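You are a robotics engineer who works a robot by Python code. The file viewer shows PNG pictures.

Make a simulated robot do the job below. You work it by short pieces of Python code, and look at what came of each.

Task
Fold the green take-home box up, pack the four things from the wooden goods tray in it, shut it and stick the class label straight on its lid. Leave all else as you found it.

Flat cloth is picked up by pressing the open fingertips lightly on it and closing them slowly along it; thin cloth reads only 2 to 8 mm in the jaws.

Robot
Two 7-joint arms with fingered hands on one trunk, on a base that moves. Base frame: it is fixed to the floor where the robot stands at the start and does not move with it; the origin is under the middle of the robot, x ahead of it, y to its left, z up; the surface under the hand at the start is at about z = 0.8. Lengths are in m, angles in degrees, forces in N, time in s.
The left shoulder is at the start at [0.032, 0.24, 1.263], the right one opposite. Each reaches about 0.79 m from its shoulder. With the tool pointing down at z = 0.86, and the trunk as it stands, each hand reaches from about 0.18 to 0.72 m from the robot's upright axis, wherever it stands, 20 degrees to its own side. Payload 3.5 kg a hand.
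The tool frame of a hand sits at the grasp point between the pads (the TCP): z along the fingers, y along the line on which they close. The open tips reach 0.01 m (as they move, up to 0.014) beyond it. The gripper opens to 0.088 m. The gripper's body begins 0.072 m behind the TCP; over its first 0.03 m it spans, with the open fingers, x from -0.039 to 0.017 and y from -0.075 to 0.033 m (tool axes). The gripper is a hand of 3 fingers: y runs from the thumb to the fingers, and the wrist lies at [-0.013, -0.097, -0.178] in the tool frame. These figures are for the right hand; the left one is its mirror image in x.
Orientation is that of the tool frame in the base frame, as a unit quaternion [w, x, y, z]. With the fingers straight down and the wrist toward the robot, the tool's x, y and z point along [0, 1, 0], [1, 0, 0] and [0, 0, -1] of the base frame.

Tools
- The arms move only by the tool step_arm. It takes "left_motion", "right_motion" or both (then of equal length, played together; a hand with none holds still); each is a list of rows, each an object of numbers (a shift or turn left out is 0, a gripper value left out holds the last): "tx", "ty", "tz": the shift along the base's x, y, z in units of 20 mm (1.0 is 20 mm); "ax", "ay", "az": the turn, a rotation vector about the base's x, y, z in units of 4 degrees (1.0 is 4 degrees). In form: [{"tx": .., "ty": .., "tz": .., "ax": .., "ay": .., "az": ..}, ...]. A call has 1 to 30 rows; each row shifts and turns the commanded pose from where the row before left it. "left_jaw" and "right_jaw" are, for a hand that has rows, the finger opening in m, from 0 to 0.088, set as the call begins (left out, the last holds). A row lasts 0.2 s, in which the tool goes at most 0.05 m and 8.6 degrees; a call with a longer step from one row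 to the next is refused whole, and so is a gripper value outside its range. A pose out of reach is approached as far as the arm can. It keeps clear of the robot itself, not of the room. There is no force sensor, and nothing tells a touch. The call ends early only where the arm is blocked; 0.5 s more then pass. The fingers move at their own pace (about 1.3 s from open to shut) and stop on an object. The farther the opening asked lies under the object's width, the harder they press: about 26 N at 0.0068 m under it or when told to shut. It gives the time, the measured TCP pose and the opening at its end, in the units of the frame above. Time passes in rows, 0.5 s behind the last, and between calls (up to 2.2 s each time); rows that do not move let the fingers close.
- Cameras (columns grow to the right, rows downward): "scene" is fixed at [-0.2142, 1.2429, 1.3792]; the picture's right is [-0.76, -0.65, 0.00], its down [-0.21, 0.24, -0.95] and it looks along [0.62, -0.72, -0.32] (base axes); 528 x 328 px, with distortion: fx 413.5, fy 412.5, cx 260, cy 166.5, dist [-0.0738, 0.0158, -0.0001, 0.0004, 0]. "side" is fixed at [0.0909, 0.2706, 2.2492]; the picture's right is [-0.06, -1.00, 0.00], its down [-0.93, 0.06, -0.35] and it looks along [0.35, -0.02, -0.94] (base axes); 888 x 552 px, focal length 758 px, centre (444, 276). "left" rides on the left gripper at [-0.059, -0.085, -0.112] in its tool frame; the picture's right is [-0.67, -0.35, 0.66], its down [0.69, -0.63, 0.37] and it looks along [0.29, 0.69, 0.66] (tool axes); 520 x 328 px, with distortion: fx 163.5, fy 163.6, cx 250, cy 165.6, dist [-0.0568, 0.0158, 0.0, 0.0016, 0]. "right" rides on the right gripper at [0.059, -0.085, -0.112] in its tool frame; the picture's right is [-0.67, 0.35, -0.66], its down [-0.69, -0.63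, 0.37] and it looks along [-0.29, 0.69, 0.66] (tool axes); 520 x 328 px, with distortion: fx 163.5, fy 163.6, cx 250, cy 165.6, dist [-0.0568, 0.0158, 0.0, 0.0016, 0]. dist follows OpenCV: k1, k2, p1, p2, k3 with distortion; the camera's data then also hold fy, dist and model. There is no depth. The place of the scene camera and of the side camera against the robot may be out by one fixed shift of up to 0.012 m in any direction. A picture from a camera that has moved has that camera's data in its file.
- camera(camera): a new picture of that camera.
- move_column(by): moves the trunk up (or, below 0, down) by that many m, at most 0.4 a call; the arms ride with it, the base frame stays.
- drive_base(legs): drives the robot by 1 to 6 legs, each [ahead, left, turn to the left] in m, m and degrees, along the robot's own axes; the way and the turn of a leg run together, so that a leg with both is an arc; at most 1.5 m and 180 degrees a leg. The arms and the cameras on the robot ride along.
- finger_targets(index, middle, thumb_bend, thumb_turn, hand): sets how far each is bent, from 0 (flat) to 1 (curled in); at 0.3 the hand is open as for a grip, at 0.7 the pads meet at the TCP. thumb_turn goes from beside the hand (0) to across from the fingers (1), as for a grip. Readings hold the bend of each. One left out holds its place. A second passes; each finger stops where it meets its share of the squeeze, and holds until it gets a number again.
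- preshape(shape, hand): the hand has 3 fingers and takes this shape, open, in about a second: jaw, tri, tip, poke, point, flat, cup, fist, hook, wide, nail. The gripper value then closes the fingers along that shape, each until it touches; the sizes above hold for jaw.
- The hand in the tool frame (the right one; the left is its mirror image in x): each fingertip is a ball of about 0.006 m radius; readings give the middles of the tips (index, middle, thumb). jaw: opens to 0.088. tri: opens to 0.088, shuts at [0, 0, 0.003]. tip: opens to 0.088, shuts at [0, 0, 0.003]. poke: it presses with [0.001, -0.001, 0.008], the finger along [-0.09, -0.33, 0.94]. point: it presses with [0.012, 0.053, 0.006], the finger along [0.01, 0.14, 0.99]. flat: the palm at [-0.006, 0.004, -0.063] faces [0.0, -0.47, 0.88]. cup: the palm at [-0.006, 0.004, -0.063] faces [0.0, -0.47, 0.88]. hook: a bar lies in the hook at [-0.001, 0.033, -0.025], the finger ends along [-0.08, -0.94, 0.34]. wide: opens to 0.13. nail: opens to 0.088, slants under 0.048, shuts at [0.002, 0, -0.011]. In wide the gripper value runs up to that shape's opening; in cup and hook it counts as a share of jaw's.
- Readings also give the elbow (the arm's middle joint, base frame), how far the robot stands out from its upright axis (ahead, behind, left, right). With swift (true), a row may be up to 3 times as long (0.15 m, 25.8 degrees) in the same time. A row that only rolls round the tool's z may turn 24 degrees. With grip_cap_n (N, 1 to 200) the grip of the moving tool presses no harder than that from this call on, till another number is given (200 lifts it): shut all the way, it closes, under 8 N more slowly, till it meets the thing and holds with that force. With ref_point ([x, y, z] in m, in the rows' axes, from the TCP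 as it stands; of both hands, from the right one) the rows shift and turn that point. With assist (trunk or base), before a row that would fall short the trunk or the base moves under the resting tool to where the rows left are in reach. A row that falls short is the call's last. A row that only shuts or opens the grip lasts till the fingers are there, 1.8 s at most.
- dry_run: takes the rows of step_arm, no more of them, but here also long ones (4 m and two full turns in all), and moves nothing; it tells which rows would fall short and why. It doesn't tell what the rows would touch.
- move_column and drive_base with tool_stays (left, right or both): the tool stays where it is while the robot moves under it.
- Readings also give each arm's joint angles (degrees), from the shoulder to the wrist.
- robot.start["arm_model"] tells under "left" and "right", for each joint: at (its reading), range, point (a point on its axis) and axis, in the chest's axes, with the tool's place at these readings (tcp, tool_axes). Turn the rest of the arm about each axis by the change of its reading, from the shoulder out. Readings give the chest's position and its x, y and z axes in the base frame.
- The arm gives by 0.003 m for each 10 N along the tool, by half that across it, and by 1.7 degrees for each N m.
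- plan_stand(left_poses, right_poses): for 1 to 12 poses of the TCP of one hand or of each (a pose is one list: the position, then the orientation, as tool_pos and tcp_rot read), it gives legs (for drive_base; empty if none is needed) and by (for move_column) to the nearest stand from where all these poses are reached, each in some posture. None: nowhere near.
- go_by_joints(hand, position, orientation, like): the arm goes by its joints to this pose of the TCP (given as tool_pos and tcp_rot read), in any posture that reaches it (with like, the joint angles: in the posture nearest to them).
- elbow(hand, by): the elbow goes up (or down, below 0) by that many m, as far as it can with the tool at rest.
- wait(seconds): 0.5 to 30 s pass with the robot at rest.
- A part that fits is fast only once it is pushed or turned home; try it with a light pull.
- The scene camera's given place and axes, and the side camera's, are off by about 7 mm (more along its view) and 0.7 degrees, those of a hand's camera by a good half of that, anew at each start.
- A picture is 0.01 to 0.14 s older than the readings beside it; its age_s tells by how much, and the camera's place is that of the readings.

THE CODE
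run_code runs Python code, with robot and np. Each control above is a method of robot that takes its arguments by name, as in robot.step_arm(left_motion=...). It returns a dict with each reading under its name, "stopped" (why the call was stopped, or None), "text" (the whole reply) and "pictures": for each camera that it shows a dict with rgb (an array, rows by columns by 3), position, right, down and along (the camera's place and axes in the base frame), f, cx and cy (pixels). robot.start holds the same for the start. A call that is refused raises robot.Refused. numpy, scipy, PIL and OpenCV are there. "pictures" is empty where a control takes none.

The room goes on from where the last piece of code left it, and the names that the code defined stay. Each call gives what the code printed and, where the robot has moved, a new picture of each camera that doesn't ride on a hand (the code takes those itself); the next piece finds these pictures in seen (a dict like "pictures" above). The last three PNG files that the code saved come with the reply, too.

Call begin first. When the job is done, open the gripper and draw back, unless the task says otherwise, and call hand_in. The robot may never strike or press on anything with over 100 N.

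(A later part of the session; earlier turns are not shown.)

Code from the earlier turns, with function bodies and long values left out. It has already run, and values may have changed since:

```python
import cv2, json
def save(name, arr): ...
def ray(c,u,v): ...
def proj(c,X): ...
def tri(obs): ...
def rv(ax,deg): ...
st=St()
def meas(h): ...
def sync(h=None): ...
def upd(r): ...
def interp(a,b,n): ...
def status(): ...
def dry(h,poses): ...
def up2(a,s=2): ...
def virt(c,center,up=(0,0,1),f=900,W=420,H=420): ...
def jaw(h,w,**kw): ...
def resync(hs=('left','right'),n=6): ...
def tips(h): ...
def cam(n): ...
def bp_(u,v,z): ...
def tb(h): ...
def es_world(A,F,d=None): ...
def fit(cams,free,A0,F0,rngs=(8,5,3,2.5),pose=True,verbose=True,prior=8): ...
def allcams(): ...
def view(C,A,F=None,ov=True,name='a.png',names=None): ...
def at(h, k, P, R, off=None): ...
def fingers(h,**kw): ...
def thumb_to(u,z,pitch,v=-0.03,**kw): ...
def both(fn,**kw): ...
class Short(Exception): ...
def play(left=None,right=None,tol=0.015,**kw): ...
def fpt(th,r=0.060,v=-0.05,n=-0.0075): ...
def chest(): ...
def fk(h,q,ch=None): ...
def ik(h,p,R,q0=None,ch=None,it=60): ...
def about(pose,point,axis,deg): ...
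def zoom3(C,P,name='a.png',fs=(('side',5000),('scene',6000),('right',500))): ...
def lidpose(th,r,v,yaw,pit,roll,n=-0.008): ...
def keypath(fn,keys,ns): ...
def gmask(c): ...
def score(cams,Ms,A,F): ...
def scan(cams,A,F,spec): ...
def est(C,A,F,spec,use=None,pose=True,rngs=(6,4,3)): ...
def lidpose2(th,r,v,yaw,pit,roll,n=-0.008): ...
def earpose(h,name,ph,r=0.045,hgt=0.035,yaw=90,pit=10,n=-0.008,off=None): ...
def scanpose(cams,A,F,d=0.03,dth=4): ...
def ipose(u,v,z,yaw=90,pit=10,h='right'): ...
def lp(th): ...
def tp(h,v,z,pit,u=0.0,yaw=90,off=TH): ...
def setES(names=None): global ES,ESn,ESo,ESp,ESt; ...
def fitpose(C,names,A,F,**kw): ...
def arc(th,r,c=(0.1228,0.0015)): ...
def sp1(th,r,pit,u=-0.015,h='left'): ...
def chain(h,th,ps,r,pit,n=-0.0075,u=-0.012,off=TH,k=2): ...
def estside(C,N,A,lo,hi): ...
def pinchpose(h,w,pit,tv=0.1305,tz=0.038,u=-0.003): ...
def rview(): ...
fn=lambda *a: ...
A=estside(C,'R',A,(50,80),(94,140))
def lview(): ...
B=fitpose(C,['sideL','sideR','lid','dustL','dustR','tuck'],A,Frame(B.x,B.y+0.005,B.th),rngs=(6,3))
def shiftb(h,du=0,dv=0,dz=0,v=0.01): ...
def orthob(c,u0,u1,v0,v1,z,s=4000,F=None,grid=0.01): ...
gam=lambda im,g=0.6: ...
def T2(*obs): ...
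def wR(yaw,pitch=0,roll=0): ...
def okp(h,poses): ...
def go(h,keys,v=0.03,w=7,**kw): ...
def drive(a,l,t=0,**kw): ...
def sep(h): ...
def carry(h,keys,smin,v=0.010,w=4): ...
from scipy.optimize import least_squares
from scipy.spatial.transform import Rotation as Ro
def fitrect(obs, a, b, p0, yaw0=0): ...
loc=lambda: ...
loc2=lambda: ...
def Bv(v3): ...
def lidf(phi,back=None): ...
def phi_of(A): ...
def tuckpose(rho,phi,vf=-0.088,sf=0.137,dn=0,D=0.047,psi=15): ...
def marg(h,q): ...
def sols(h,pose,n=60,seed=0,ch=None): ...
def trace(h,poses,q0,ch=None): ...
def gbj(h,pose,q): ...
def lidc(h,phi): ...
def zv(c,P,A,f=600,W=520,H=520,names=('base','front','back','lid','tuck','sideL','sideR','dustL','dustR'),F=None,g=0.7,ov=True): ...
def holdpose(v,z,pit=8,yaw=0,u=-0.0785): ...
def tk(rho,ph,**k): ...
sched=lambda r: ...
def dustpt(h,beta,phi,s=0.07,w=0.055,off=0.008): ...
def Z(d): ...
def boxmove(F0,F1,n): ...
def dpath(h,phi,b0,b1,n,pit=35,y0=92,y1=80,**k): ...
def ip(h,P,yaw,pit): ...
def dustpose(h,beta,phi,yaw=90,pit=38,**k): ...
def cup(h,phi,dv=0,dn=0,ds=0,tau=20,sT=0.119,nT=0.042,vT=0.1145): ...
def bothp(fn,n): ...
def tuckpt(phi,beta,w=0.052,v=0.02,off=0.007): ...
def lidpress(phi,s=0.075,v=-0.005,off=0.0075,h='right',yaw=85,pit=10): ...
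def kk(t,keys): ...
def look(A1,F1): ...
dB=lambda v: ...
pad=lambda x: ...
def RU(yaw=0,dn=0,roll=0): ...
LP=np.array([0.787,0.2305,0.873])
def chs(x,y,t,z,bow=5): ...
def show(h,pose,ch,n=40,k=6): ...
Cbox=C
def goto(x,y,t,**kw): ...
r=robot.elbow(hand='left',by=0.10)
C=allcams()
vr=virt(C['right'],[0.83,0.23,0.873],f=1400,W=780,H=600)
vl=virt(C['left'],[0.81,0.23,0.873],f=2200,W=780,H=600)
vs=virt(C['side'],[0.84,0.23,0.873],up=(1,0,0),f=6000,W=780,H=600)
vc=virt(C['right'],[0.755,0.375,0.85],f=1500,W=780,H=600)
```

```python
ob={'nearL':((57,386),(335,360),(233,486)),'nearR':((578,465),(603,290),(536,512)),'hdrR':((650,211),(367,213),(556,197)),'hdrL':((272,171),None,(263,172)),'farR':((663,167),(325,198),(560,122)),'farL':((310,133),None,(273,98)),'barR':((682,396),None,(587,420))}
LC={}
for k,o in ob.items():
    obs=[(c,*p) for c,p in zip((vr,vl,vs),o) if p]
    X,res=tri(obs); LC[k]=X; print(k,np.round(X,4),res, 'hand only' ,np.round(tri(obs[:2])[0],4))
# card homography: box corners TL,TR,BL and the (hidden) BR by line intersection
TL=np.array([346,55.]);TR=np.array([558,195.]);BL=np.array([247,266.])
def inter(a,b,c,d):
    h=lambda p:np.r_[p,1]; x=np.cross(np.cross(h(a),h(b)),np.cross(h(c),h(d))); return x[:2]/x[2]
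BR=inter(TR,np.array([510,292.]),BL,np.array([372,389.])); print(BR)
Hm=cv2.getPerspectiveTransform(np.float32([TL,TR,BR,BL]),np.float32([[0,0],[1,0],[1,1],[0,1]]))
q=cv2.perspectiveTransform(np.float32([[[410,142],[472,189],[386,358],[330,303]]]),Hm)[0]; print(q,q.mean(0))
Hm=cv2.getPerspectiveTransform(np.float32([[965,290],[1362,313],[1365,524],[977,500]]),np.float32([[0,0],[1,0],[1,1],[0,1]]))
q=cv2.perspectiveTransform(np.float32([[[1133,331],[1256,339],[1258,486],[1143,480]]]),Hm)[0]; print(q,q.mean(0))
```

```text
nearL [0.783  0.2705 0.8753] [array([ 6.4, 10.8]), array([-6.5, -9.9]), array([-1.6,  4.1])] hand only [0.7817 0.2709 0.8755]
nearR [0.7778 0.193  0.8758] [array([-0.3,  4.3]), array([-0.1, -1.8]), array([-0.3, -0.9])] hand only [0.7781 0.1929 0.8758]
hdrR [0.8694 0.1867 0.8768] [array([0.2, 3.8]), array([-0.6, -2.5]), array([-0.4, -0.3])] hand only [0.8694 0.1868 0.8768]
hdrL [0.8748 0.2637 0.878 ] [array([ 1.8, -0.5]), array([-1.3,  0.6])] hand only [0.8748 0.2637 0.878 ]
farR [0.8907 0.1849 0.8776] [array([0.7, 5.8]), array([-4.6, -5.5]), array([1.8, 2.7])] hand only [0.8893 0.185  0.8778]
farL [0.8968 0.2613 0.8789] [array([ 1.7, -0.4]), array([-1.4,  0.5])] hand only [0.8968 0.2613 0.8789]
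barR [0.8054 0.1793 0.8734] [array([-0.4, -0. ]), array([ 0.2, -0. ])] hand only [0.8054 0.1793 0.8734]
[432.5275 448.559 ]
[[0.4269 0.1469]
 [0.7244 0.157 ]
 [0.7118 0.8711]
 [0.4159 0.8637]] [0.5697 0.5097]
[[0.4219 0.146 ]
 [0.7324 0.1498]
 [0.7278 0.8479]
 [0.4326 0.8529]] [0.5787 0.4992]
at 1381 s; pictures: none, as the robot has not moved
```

```python
LN=np.array([0.780,0.2317,0.8758]); ld=Z(-4.3)@np.array([1.,0,0]); RL_=RU(-4.3,0)
go('right',[(LN-0.035*ld,RL_),(LN+0.008*ld,RL_)],v=0.01)
status()
C=allcams()
def lv(C,P=(0.80,0.23,0.873)):
    vr=virt(C['right'],P,f=800,W=780,H=600); vl=virt(C['left'],P,f=1800,W=780,H=600)
    vs=virt(C['side'],P,up=(1,0,0),f=5000,W=780,H=600); vc=virt(C['scene'],P,f=4000,W=780,H=600)
    save('b.png',np.vstack([np.hstack([vr['rgb'],vl['rgb']]),np.hstack([vs['rgb'],vc['rgb']])]))
lv(C)
```

```text
left [0.5764 0.6011 0.9703] err [0.5 0.1 0.1] [-0.1  0.  -0. ] open 0.0 q [47.3, 69.8, -23.8, 138.4, 46.7, -95.3, 97.2] elb [0.2924, 0.8758, 0.9797]
right [0.7899 0.2305 0.8759] err [ 1.9 -0.6  0.1] [-0.1  0.2 -0.1] open 0.0327 q [87.5, 34.6, -70.0, 65.9, 50.0, -63.8, -95.3] elb [0.3846, 0.0776, 1.0105]
at 1384 s; pictures: scene, side, b.png
```

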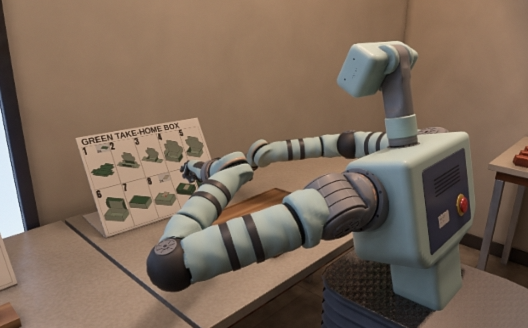

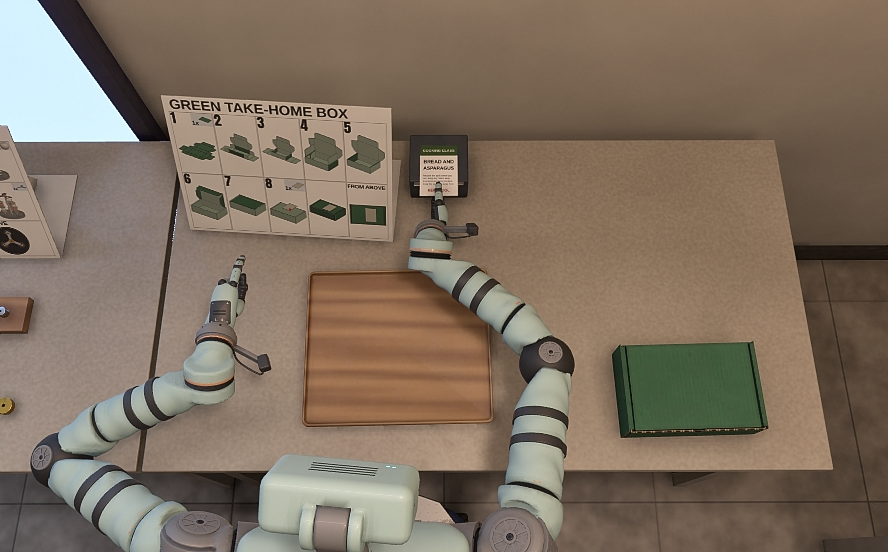

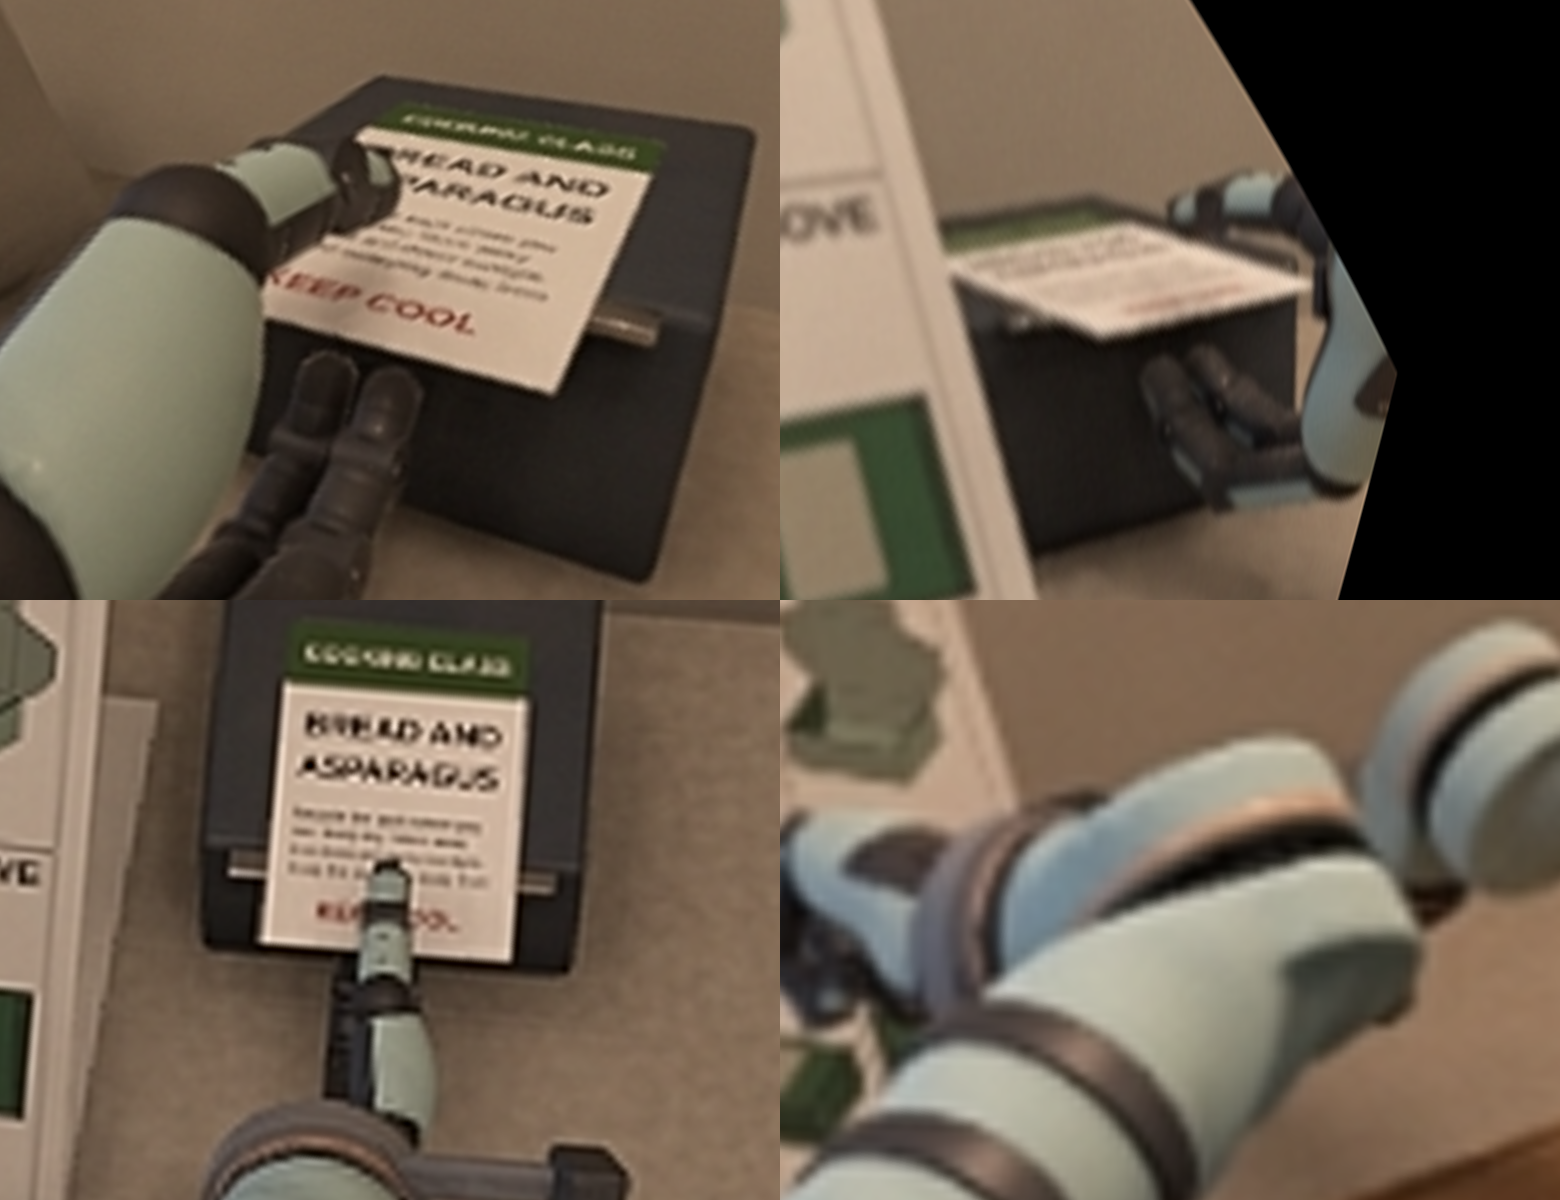

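```python
jaw('right',0.010,grip_cap_n=8.5)
print(st.last['right_opening'],st.last['right_fingertips'],tips('right'))
C=allcams()
a=virt(C['left'],(0.79,0.23,0.876),f=3000,W=780,H=500)['rgb']; a2=virt(C['right'],(0.79,0.23,0.876),f=900,W=780,H=500)['rgb']
jaw('right',0.0,grip_cap_n=8.5)
play(right=[st.cmd['right']]*3)
print(st.last['right_opening'],st.last['right_fingertips'],tips('right')); status()
C=allcams()
b=virt(C['left'],(0.79,0.23,0.876),f=3000,W=780,H=500)['rgb']; b2=virt(C['right'],(0.79,0.23,0.876),f=900,W=780,H=500)['rgb']
save('b.png',np.vstack([np.hstack([a2,a]),np.hstack([b2,b])]))
```

```text
0.0115 [[0.0048, 0.0091, 0.0028], [-0.0085, 0.0104, 0.0029], [-0.0003, -0.0104, 0.0021]] [[0.7922 0.2253 0.8668]
 [0.7933 0.2385 0.8655]
 [0.792  0.2305 0.8863]]
0.0002 [[0.0055, 0.0039, 0.0033], [-0.0094, 0.0028, 0.0032], [0.0, -0.005, 0.002]] [[0.7927 0.2246 0.872 ]
 [0.7937 0.2394 0.8731]
 [0.7918 0.2302 0.8809]]
left [0.5764 0.6011 0.9703] err [0.5 0.1 0.1] [-0.1  0.  -0. ] open 0.0 q [47.3, 69.8, -23.8, 138.4, 46.7, -95.3, 97.2] elb [0.2924, 0.8758, 0.9797]
right [0.7898 0.2303 0.8759] err [ 1.8 -0.8  0.1] [-0.1  0.2 -0.1] open 0.0002 q [87.4, 34.6, -70.0, 65.9, 50.0, -63.8, -95.3] elb [0.3846, 0.0776, 1.0105]
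at 1387 s; pictures: scene, side, b.png
```

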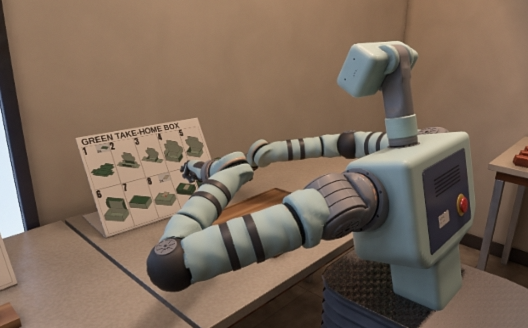

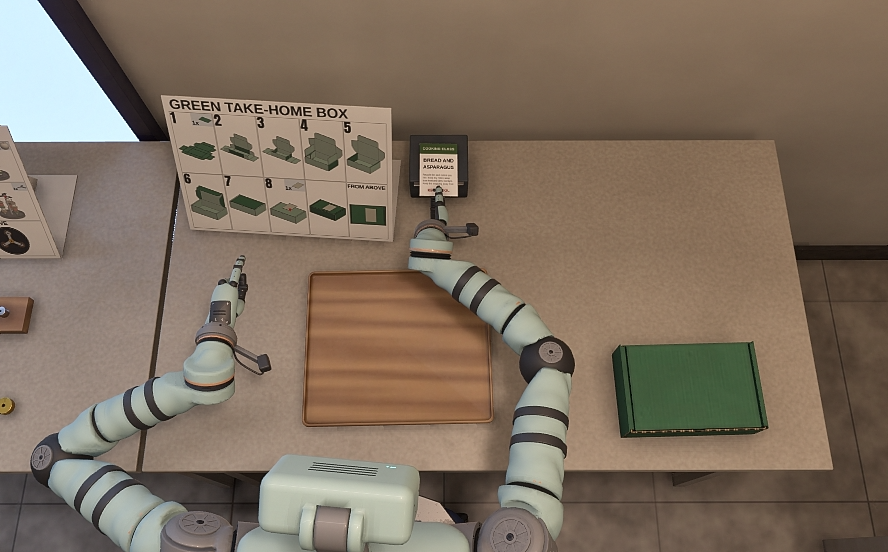

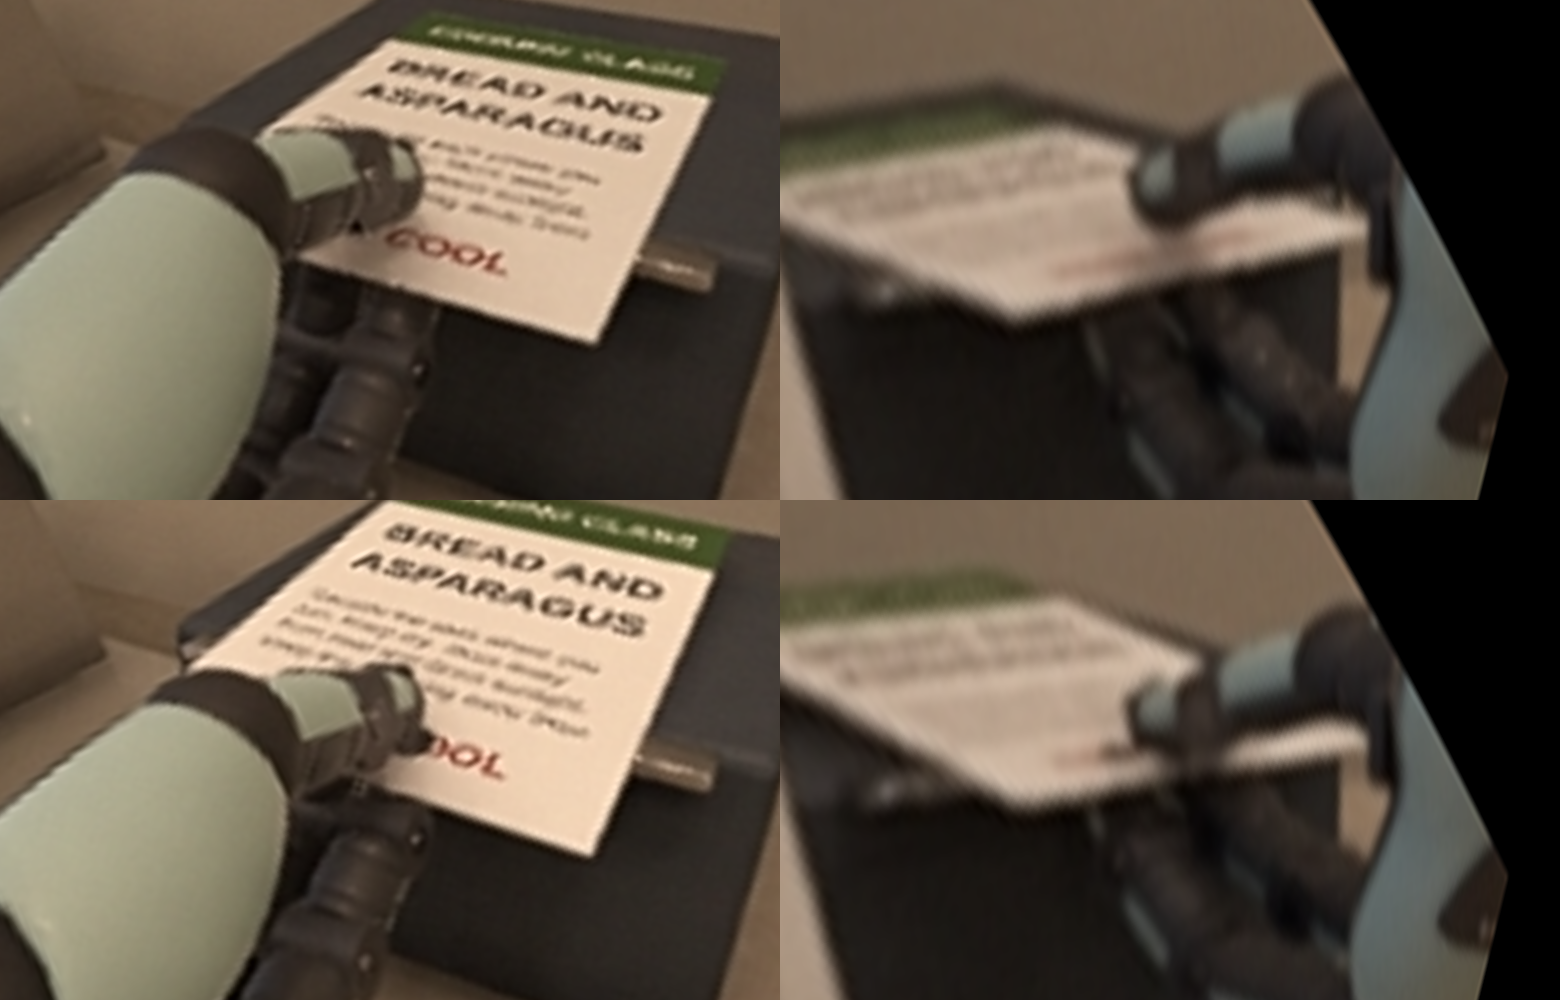

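```python
p,R=st.cmd['right']
go('right',[p+[-0.003,0,0.015],p+[-0.03,0.002,0.04],p+[-0.10,0.007,0.05]],v=0.006)
status(); print(st.last['right_fingertips'])
C=allcams(); C2=C
def toolv(c,h='right',f=800,W=780,H=600,ctr=(0,0,0.04)):
    p,R=meas(h); return virt(c,p+R@np.array(ctr),up=-R[:,1],f=f,W=W,H=H)
p,R=meas('right'); P=p+R@np.array([0,0,0.045])
vr=toolv(C['right']); vl=virt(C['left'],P,f=1500,W=780,H=600); vs=virt(C['side'],P,up=(1,0,0),f=5000,W=780,H=600); vc=virt(C['scene'],P,f=4000,W=780,H=600)
save('b.png',np.vstack([np.hstack([vr['rgb'],vl['rgb']]),np.hstack([vs['rgb'],vc['rgb']])]))
```

```text
left [0.5763 0.6009 0.9704] err [ 0.4 -0.1  0.2] [-0.1  0.  -0. ] open 0.0 q [47.3, 69.8, -23.8, 138.4, 46.6, -95.3, 97.2] elb [0.2924, 0.8758, 0.9797]
right [0.6873 0.239  0.9255] err [-0.7  0.9 -0.3] [ 0.   0.1 -0.1] open 0.0002 q [86.0, 47.4, -67.0, 99.9, 57.4, -88.3, -76.7] elb [0.364, 0.0154, 1.0286]
[[0.0055, 0.0039, 0.0033], [-0.0094, 0.0028, 0.0032], [0.0, -0.005, 0.002]]
at 1392 s; pictures: scene, side, b.png
```

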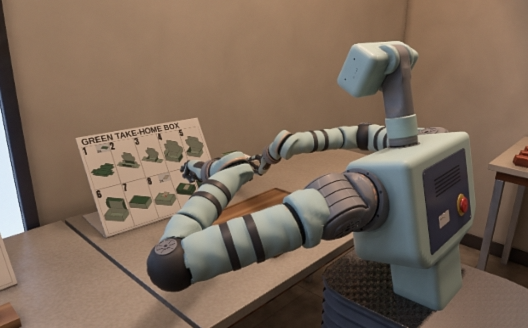

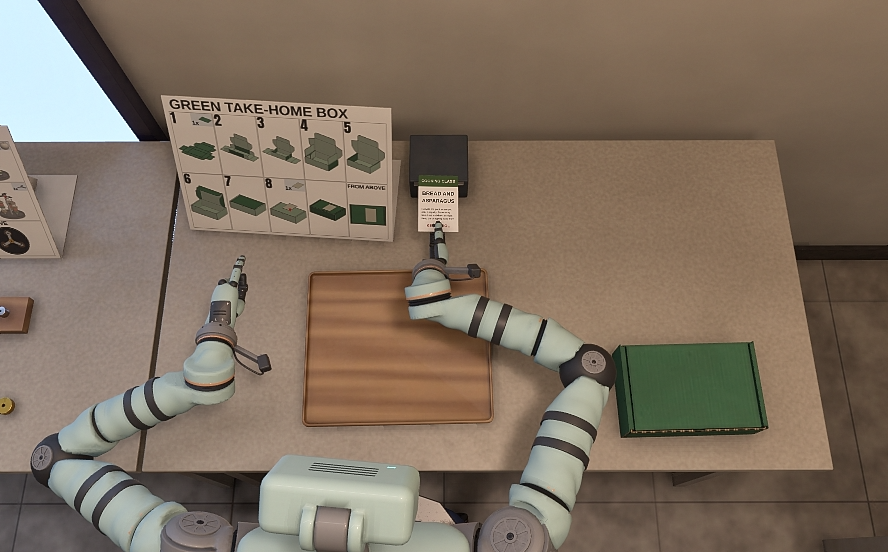

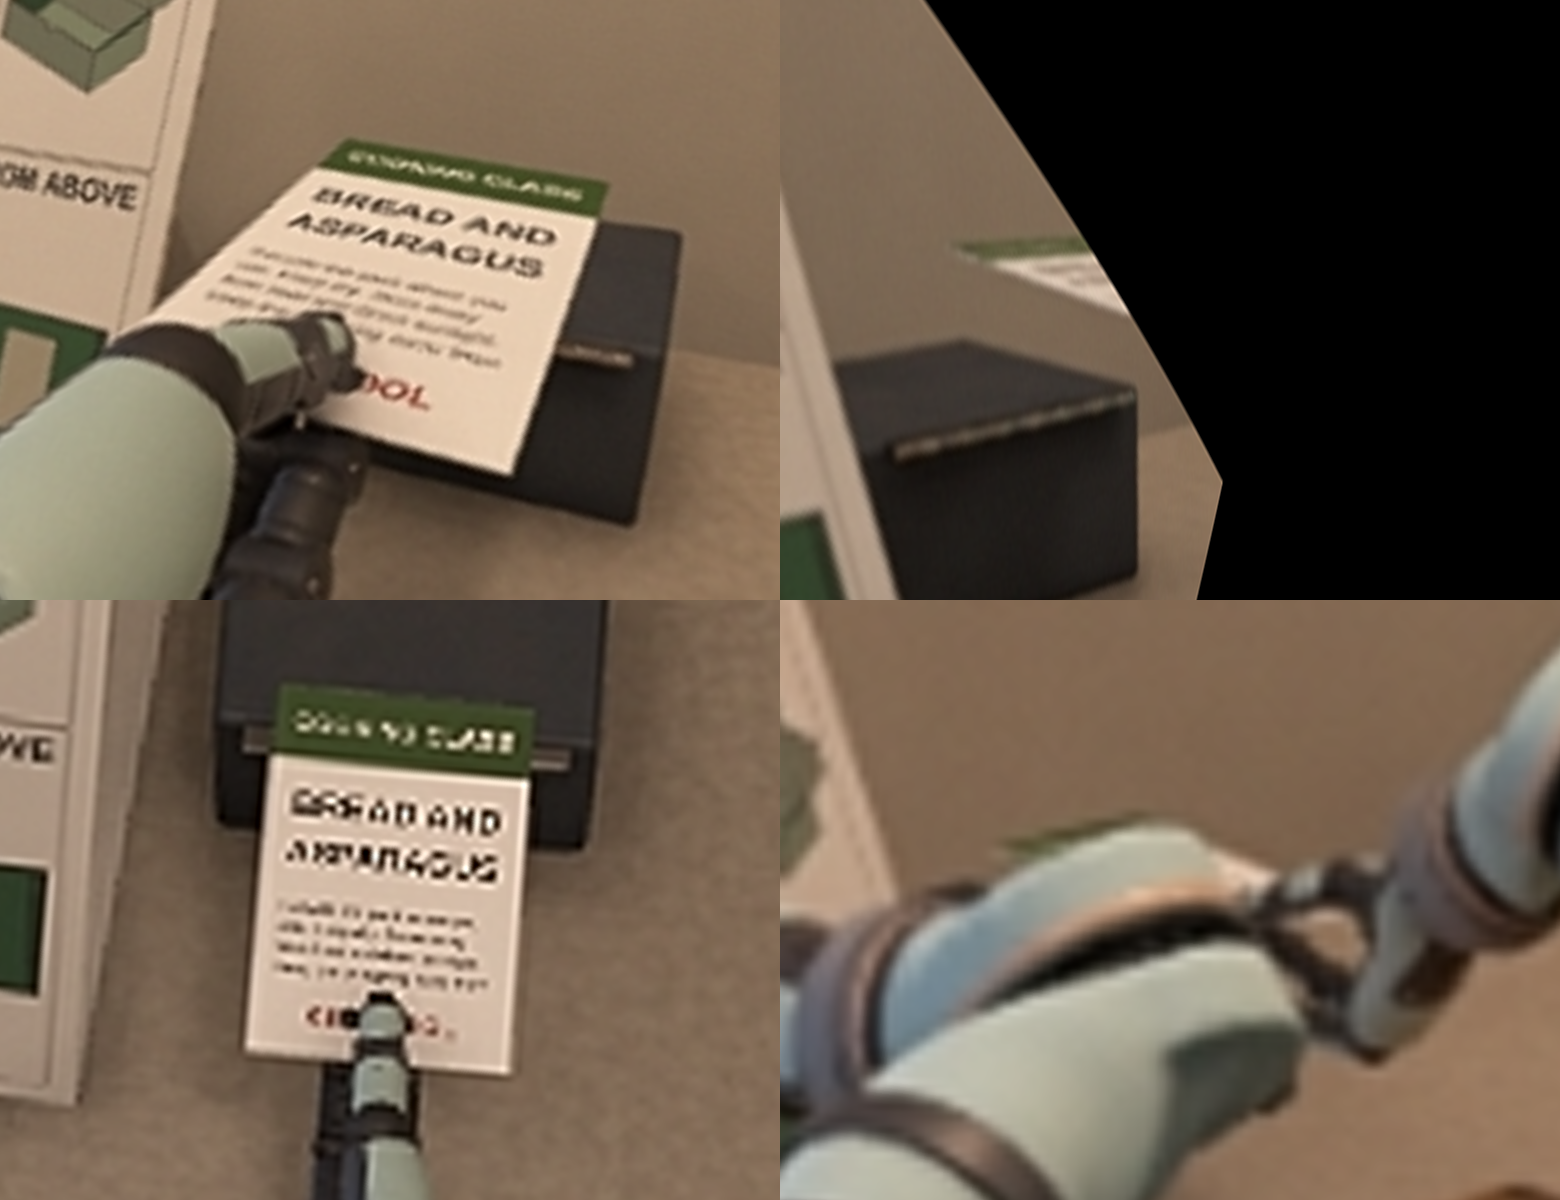

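```python
LW,LL=0.0772,0.1145
def labfit(obs,p0,R0,free=False):
    # obs: cam, a(along 0 near..1 far), s(+1 left,-1 right), u,v ; frame x along, y left, z up
    def f(x):
        R=R0@Ro.from_rotvec(np.radians(x[3:6])).as_matrix(); r=[]
        w,l=(x[6],x[7]) if free else (LW,LL)
        for c,a,s,u,v in obs:
            X=x[:3]+R@np.array([(a-0.5)*l,s*w/2,0]); q=np.ravel(proj(c,np.array([X])))
            k=np.linalg.norm(X-np.array(c['position']))/c['f']*1000
            r+=[(q[0]-u)*k*c.get('wt',1),(q[1]-v)*k*c.get('wt',1)]
        return r
    x0=np.r_[p0,0,0,0]; xs=[.001]*3+[1]*3
    if free: x0=np.r_[x0,LW,LL]; xs+=[.001,.001]
    s=least_squares(f,x0,x_scale=xs); print('res mm',np.round(s.fun,1), s.x[6:])
    return s.x[:3],R0@Ro.from_rotvec(np.radians(s.x[3:6])).as_matrix()
HA=0.805
o_r=[(vr,0,-1,514,474),(vr,1,-1,610,183),(vr,1,1,349,138),(vr,HA,1,315,168),(vr,HA,-1,598,219)]
o_s=[(vs,0,1,246,451),(vs,0,-1,512,474),(vs,1,1,280,85),(vs,1,-1,536,108)]
o_l=[(vl,1,1,170,243)]
p,R=meas('right')
for nm,o,fr in (('right',o_r,False),('all',o_r+o_s+o_l,False),('allfree',o_r+o_s+o_l,True)):
    c,Rl=labfit(o,P,Z(-4.3),fr)
    print(nm,np.round(c,4),np.round(Ro.from_matrix(Rl).as_euler('ZYX',degrees=True),1),'tool',np.round(R.T@(c-p)*1000,1))
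c,Rl=labfit(o_r+o_s+o_l,P,Z(-4.3)); LT=(R.T@(c-p),R.T@Rl)
ref=toolv(C['right'])['rgb']
for dn in (22,35):
    print(dn); show('right',(bp_(-0.05,-0.02,0.105),RU(-2.6,dn)),chs(-0.17,-0.20,-2,1.21),k=4)
show('left',ip('left',[0.052,-0.019,0.085],70,10),chs(-0.17,-0.20,-2,1.21),k=4)
```

```text
res mm [-0.1  0.   0.1 -0.  -0.4  0.1  0.3 -0.1  0.   0.1] []
right [0.7376 0.2353 0.9319] [-3.9 -6.1  3.6] tool [-0.1 -6.5 50.4]
res mm [ 0.3 -0.3  0.8  0.1 -0.3  0.6  0.2  0.1  0.8 -0.  -0.1  0.2  0.3  0.7 -0.7  0.2  0.5  0.8 -2.4 -1.1] []
all [0.7353 0.2347 0.9332] [-4.  -5.2  3.2] tool [ 0.7 -7.7 48.2]
res mm [-0.1 -0.1  0.2 -0.2  0.   0.6  0.7  0.4  0.2 -0.1  0.6 -0.  -0.2  0.2 -0.2  0.6 -0.1  0.9 -1.7 -1.3] [0.076  0.1133]
allfree [0.7356 0.2346 0.9326] [-4.  -6.   3.1] tool [ 0.7 -7.2 48.5]
res mm [ 0.3 -0.3  0.8  0.1 -0.3  0.6  0.2  0.1  0.8 -0.  -0.1  0.2  0.3  0.7 -0.7  0.2  0.5  0.8 -2.4 -1.1] []
22
   42.6 [  62.   22.  -71.  101.   65. -111.  -57.] [ 0.135 -0.486  1.065]
   39.8 [  96.   23. -107.  101.   73.  -78.  -42.] [ 0.183 -0.44   1.223]
   25.4 [  35.    2.  -42.  100.   40. -123.  -86.] [ 0.03  -0.421  0.954]
   23.4 [ 33.   0. -40. 100. 132. 123.   6.] [ 0.022 -0.413  0.95 ]
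35
   47.9 [ 79.  26. -83.  96.  86. -94. -60.] [ 0.17 -0.48  1.15]
   39.3 [  56.   16.  -56.   96.   77. -123.  -65.] [ 0.118 -0.467  1.035]
   22.4 [ 114.   16. -125.   95.   96.  -47.  -61.] [ 0.169 -0.384  1.304]
   15.3 [ 35.  -8. -28.  94. 124. 139. -14.] [ 0.027 -0.374  0.96 ]
   57.6 [ 76.  37. -89.  64. -55.  34. 112.] [0.179 0.115 1.154]
   53.5 [  59.   31.  -52.   64. -102.   56.  118.] [0.149 0.113 1.074]
   42.4 [ 50.  19. -27.  63.  91. -74. -29.] [0.125 0.078 1.026]
   32.9 [  89.   34. -114.   64.   -9.   27.   86.] [0.193 0.088 1.201]
at 1392 s; pictures: none, as the robot has not moved
```

```python
LW,LL=0.076,0.1135
c,Rl=labfit(o_r+o_s+o_l,P,Z(-4.3)); LT=(R.T@(c-p),R.T@Rl)
go('right',[np.array([0.63,0.24,0.95])],v=0.01)
r=robot.move_column(by=0.14); upd(r); sync(); resync(); print(r['stopped'],r['chest position'])
status(); print(st.last['right_fingertips'])
a=toolv(cam('right'))['rgb']
goto(-0.17,0.38,-4)
b=toolv(cam('right'))['rgb']
status(); print(st.last['right_fingertips'])
save('b.png',np.hstack([ref,a,b])[:, :, :])
```

```text
res mm [-0.1 -0.2  0.2 -0.1  0.1  0.6  0.7  0.3  0.1 -0.1  0.6  0.  -0.2  0.3 -0.2  0.5 -0.2  0.8 -1.7 -1.3] []
resync left [-0.8  0.7  3.5]
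resync right [-0.2  0.3  2.5]
None [0.0092, 0.4034, 1.2115]
left [0.5757 0.5998 1.1113] err [ 0.8 -0.9  0.4] [ 0. -0.  0.] open 0.0 q [34.8, 43.1, -13.8, 126.1, 38.8, -93.3, 70.8] elb [0.2535, 0.8054, 1.0378]
right [0.6307 0.2406 1.0914] err [-0.   0.4  0.5] [ 0.1 -0.   0.1] open 0.0002 q [79.6, 46.2, -70.0, 101.3, 59.1, -87.8, -74.7] elb [0.312, 0.0183, 1.1994]
[[0.0055, 0.0042, 0.0033], [-0.0094, 0.0028, 0.0032], [0.0, -0.005, 0.002]]
resync left [ 0.5 -0.  -0.4]
resync right [ 1.1  0.  -0.3]
base [-0.1677, 0.3761, -3.9] None
left [0.3956 0.5775 1.11  ] err [ 0.2 -0.6 -1.4] [0.  0.1 0.1] open 0.0 q [34.6, 42.9, -13.6, 126.3, 38.7, -93.4, 70.6] elb [0.0723, 0.7836, 1.0339]
right [0.453  0.2169 1.0896] err [ 0.9 -0.1 -0.4] [0.  0.  0.1] open 0.0002 q [79.6, 46.2, -70.0, 101.3, 59.1, -87.7, -74.7] elb [0.1312, -0.0083, 1.2033]
[[0.0055, 0.0042, 0.0033], [-0.0085, 0.0031, 0.0035], [0.0009, -0.0055, 0.002]]
at 1406 s; pictures: scene, side
```

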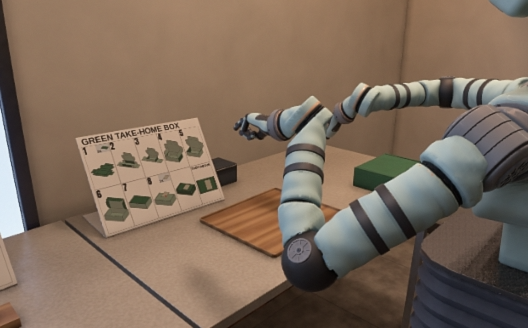

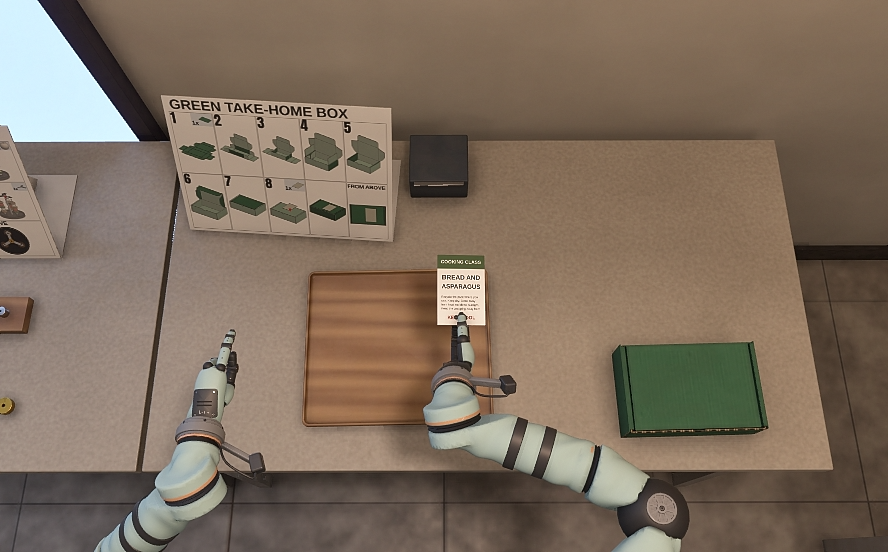

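```python
goto(-0.17,-0.20,-3)
status(); print(st.last['right_fingertips'])
C=allcams(); C3=C
b=toolv(C['right'])['rgb']
o1=orthob(C['side'],-0.12,0.12,-0.16,0.16,0.075)
o2=orthob(C['right'],-0.12,0.12,-0.16,0.16,0.075)
print(o1.shape)
save('b.png',np.hstack([ref,b])); save('c.png',np.hstack([o1,o2]))
```

```text
resync left [-1.8  1.4 -1. ]
resync right [-1.2  0.8  0. ]
base [-0.1806, -0.1901, -3.4] None
left [0.3872 0.0115 1.11  ] err [ 1.1  0.7 -0.4] [0.1 0.  0. ] open 0.0 q [34.5, 42.6, -13.4, 126.2, 38.6, -93.3, 70.2] elb [0.0623, 0.2135, 1.0329]
right [ 0.4466 -0.3504  1.0914] err [ 0.3 -0.8  0.5] [-0.  -0.1 -0.1] open 0.0002 q [79.5, 46.3, -70.0, 101.3, 59.1, -87.7, -74.8] elb [0.1257, -0.5782, 1.1992]
[[0.0055, 0.0042, 0.0033], [-0.0085, 0.0031, 0.0035], [0.0009, -0.0055, 0.002]]
(960, 1280, 3)
at 1415 s; pictures: scene, side, b.png
```

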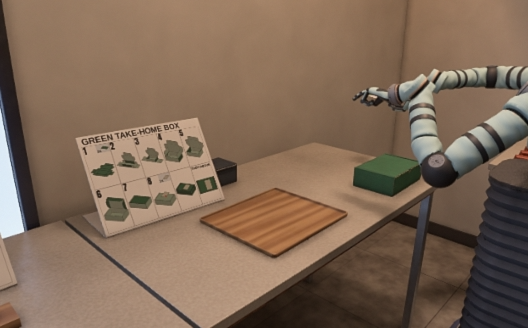

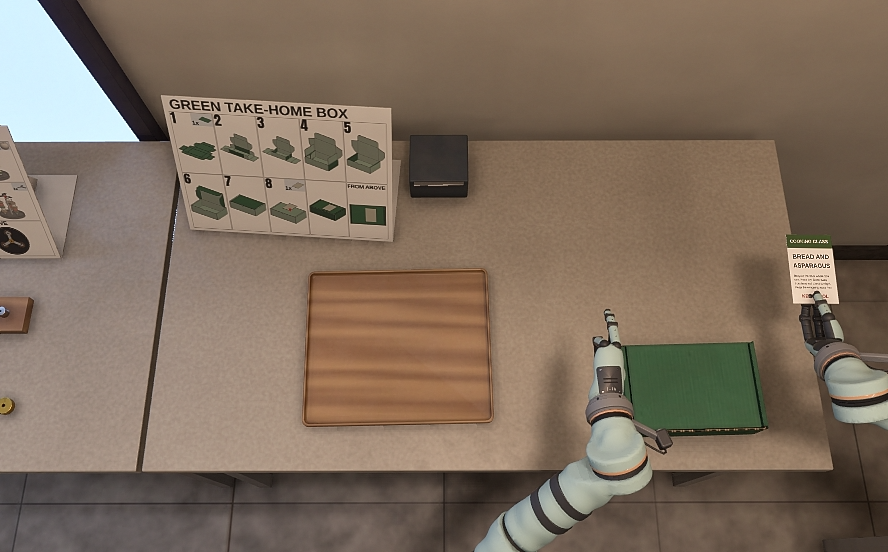

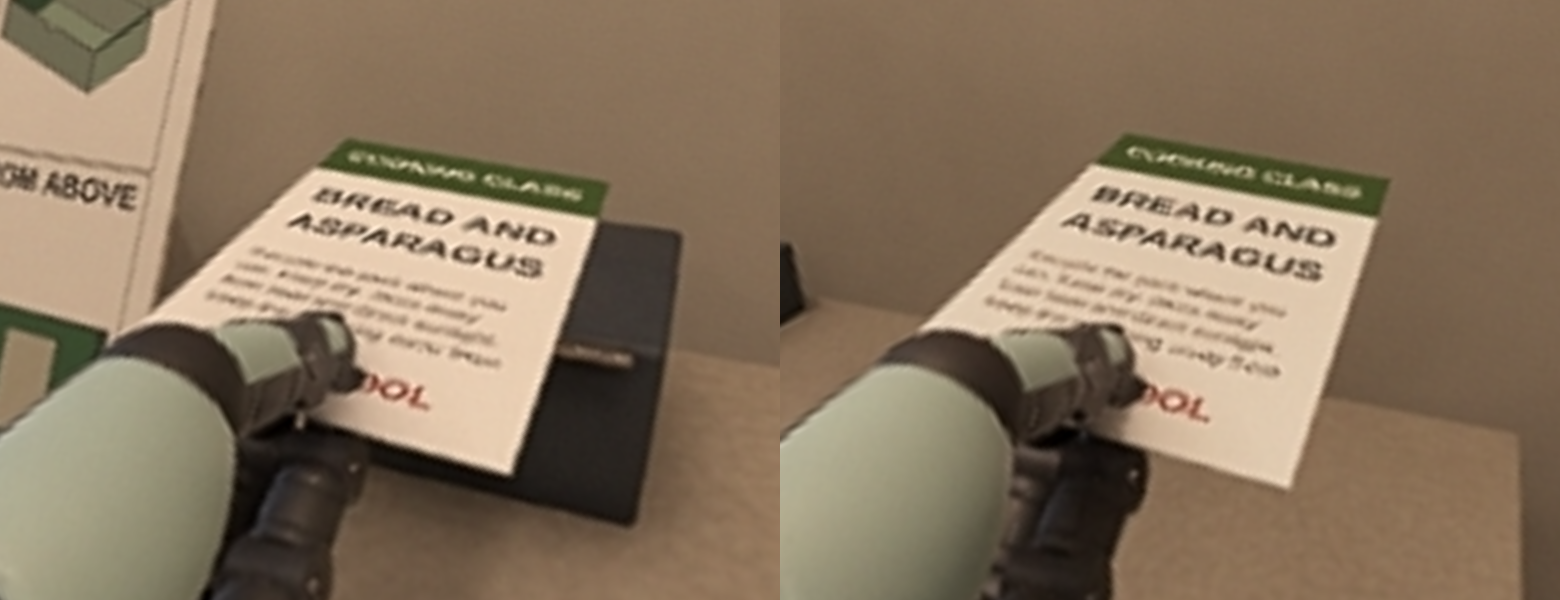

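```python
def labpose(uf,vf,zf,slope,yaw=0,roll=0):
    Rl=B.R@rv('z',yaw)@rv('y',slope)@rv('x',roll); c=bp_(uf,vf,zf)-Rl@np.array([LL/2,0,0])
    R=Rl@LT[1].T; return (c-R@LT[0],R)
go('left',[ip('left',[0.05,0.12,0.22],35,25),ip('left',[0.05,0.075,0.14],70,10)],v=0.02)
T=labpose(0.0588,-0.019,0.115,18)
print(T[0],B.l(T[0]))
go('right',[(np.array([0.38,-0.29,1.04]),RU(-3,12)),T],v=0.01,w=3)
status(); print(st.last['right_fingertips'])
C=allcams()
def lab4(C,P=None):
    p,R=meas('right'); P=p+R@np.array([0,0,0.04]) if P is None else P
    V=dict(r=virt(C['right'],P,f=600,W=780,H=600),l=virt(C['left'],P,f=600,W=780,H=600),s=virt(C['side'],P,up=(1,0,0),f=3500,W=780,H=600),c=virt(C['scene'],P,f=4000,W=780,H=600))
    save('b.png',np.vstack([np.hstack([V['r']['rgb'],V['l']['rgb']]),np.hstack([V['s']['rgb'],V['c']['rgb']])])); return V
V=lab4(C)
```

```text
[ 0.3188 -0.2196  0.9455] [-0.0424 -0.0181  0.1455]
left [ 0.4107 -0.0788  0.931 ] err [-0.3 -0.3  0. ] [-0.1 -0.1 -0.1] open 0.0 q [53.0, 42.6, -39.6, 72.8, 112.9, -69.2, -29.5] elb [0.127, 0.178, 1.0844]
right [ 0.3184 -0.2205  0.9437] err [-0.4 -0.9 -1.8] [0.  0.  0.1] open 0.0002 q [78.1, 24.6, -79.9, 100.3, 79.0, -105.0, -55.3] elb [0.1536, -0.4769, 1.1492]
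[[0.0055, 0.0042, 0.0033], [-0.0085, 0.0031, 0.0035], [0.0007, -0.0045, 0.0016]]
at 1423 s; pictures: scene, side, b.png
```

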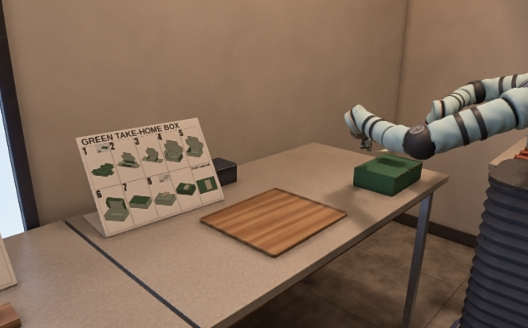

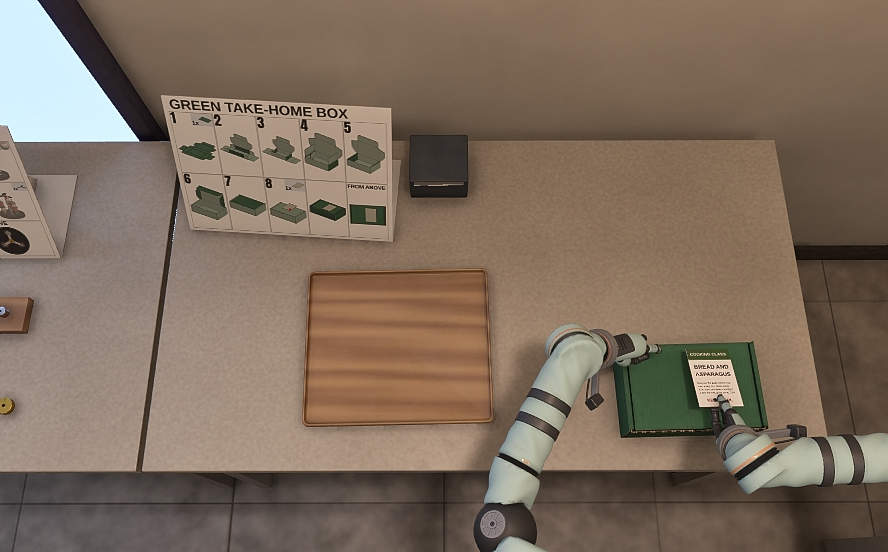

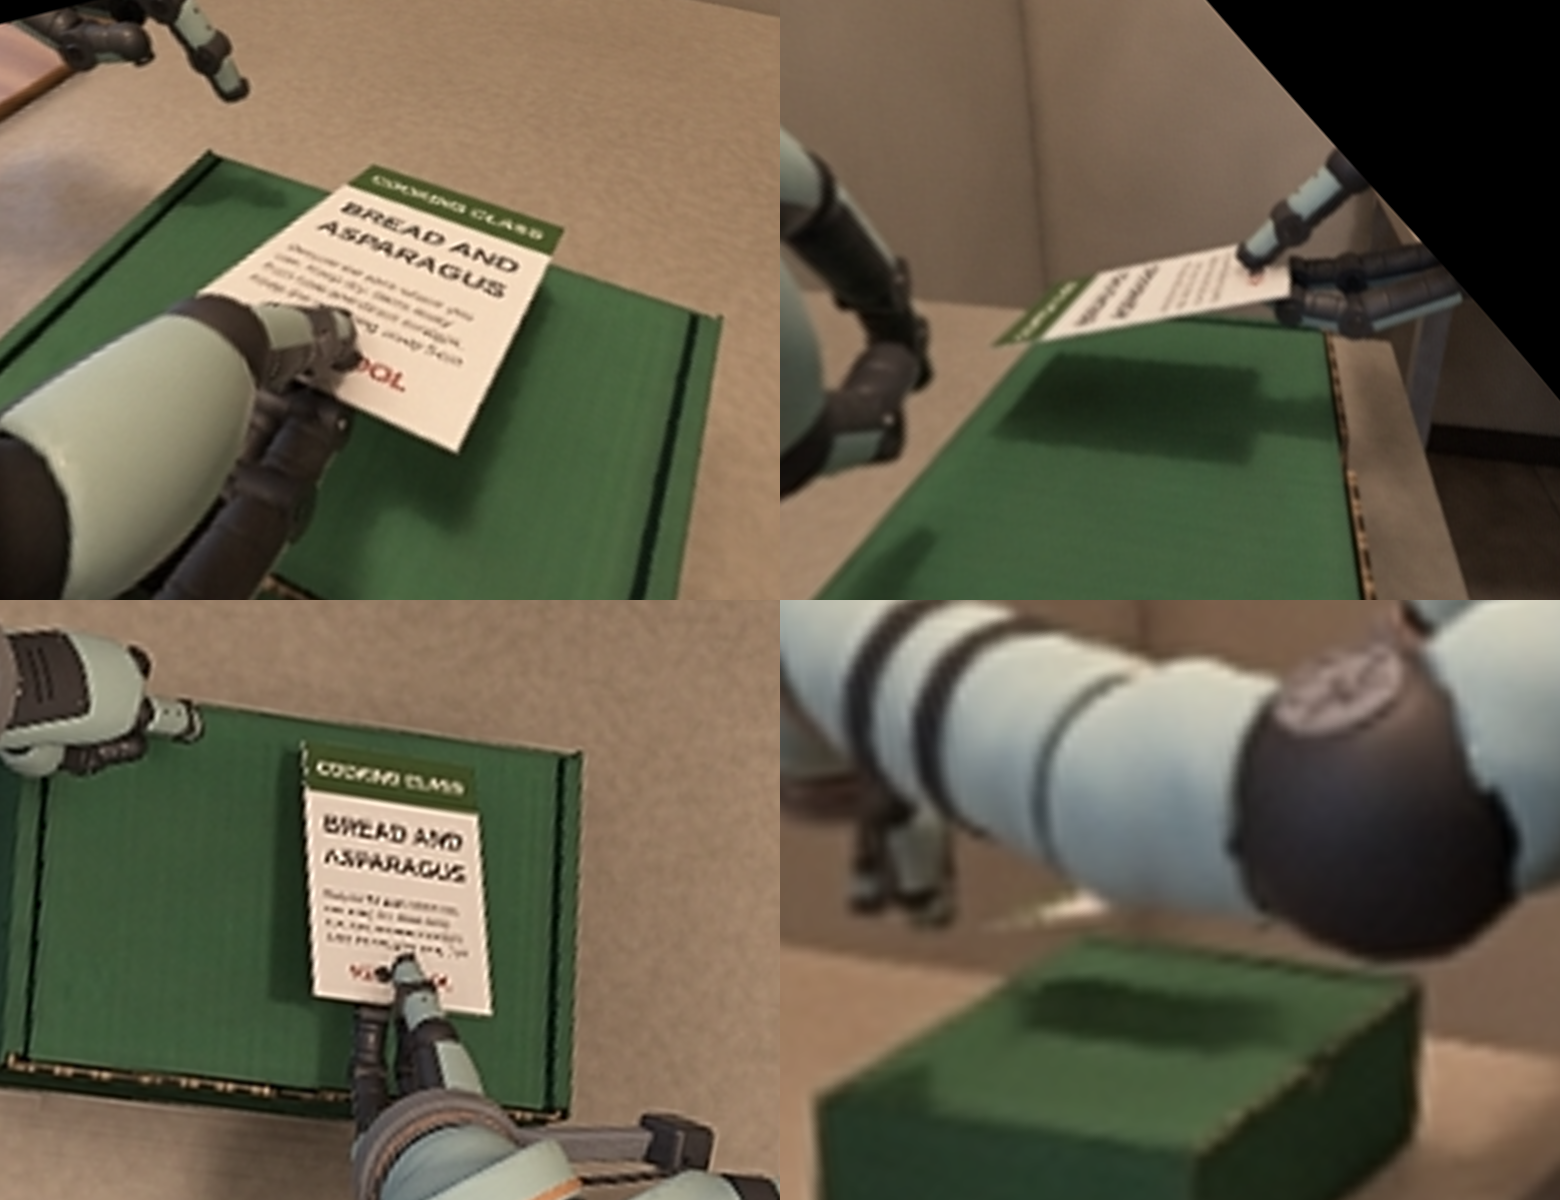

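```python
A['lid']=92.5; A['tuck']=90
A1,F1=est(C,A,B,{'lid':(88,96)},use=['left','right','side'],rngs=(4,3,2))
A2,F2=est(Cbox,A,B,{'lid':(88,96)},use=['right','side','scene'],rngs=(4,3,2))
o_r=[(V['r'],0,-1,458,452),(V['r'],1,-1,565,229),(V['r'],1,1,373,165),(V['r'],HA,1,347,184),(V['r'],HA,-1,553,253)]
o_s=[(V['s'],0,1,313,395),(V['s'],0,-1,493,416),(V['s'],HA,1,306,189),(V['s'],HA,-1,478,215)]
o_l=[(V['l'],1,1,214,346),(V['l'],1,-1,280,280),(V['l'],0,1,510,297),(V['l'],HA,1,260,338),(V['l'],HA,-1,316,273)]
p,R=meas('right')
for nm,o in (('right',o_r),('left',o_l),('r+l',o_r+o_l),('all',o_r+o_s+o_l)):
    c,Rl=labfit(o,p+R@LT[0],R@LT[1])
    print(nm,np.round(B.l(c+Rl@[LL/2,0,0])*1000,1),np.round(Ro.from_matrix(B.R.T@Rl).as_euler('ZYX',degrees=True),1),'tool',np.round(R.T@(c-p)*1000,1))
def onv(c,u,v,vv):
    o=B.l(np.array(c['position'])); d=B.R.T@ray(c,u,v); return o+d*(vv-o[1])/d[1]
print('PIP',onv(V['l'],575,338,-0.005),'DIP',onv(V['l'],515,325,-0.007),'prox',onv(V['l'],680,305,-0.003),B.l(p))
o1=orthob(C['side'],-0.11,0.11,-0.15,0.15,0.075,s=3000); o2=orthob(C['right'],-0.11,0.11,-0.15,0.15,0.075,s=3000); o3=orthob(C['left'],-0.11,0.11,-0.15,0.15,0.075,s=3000); o4=orthob(C2['side'],-0.11,0.11,-0.15,0.15,0.075,s=3000)
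save('b.png',np.vstack([np.hstack([o1,o2]),np.hstack([o3,o4])]))
```

```text
Frame(0.3599,-0.2020,-2.74) {'lid': (101.0, 81)} n [86, 58, 128] med 0.15
Frame(0.3600,-0.2048,-2.48) {'lid': (98.0, 93)} n [75, 136, 183] med 0.29
res mm [ 0.1 -0.3  0.3 -0.5  0.1 -0.3 -0.3  0.3 -0.2  0.9] []
right [ 57.2 -19.7 119.4] [-0.1 15.3  1.3] tool [ 0.7 -9.9 45.1]
res mm [-1.2  0.2 -1.1  0.2 -0.5 -0.   1.4 -0.1  1.5 -0.2] []
left [ 57.7 -23.4 116.9] [ 0.6 14.1  1. ] tool [ 4.9 -6.4 46.8]
res mm [-0.   0.8  0.2 -0.3 -0.1  0.6 -0.6  1.4 -0.4  1.3 -2.7  0.2 -1.5 -0.5 -0.  -1.   0.  -0.2  1.3 -1.1] []
r+l [ 56.9 -19.6 119. ] [ 0.  14.7  0.9] tool [ 0.7 -8.7 45.1]
res mm [-0.1  0.8  0.3 -0.2 -0.   0.6 -0.5  1.3 -0.3  1.4  0.4  0.2 -0.8 -0.1 -0.1  0.4  0.  -0.7 -2.7  0.2 -1.3 -0.5 -0.1 -1.1  0.  -0.3  1.4 -1.1] []
all [ 56.8 -19.7 118.9] [-0.1 14.8  0.8] tool [ 0.7 -8.8 45. ]
PIP [-0.0789 -0.005   0.1231] DIP [-0.0567 -0.007   0.1258] prox [-0.1124 -0.003   0.1398] [-0.0428 -0.019   0.1437]
at 1423 s; pictures: b.png
```

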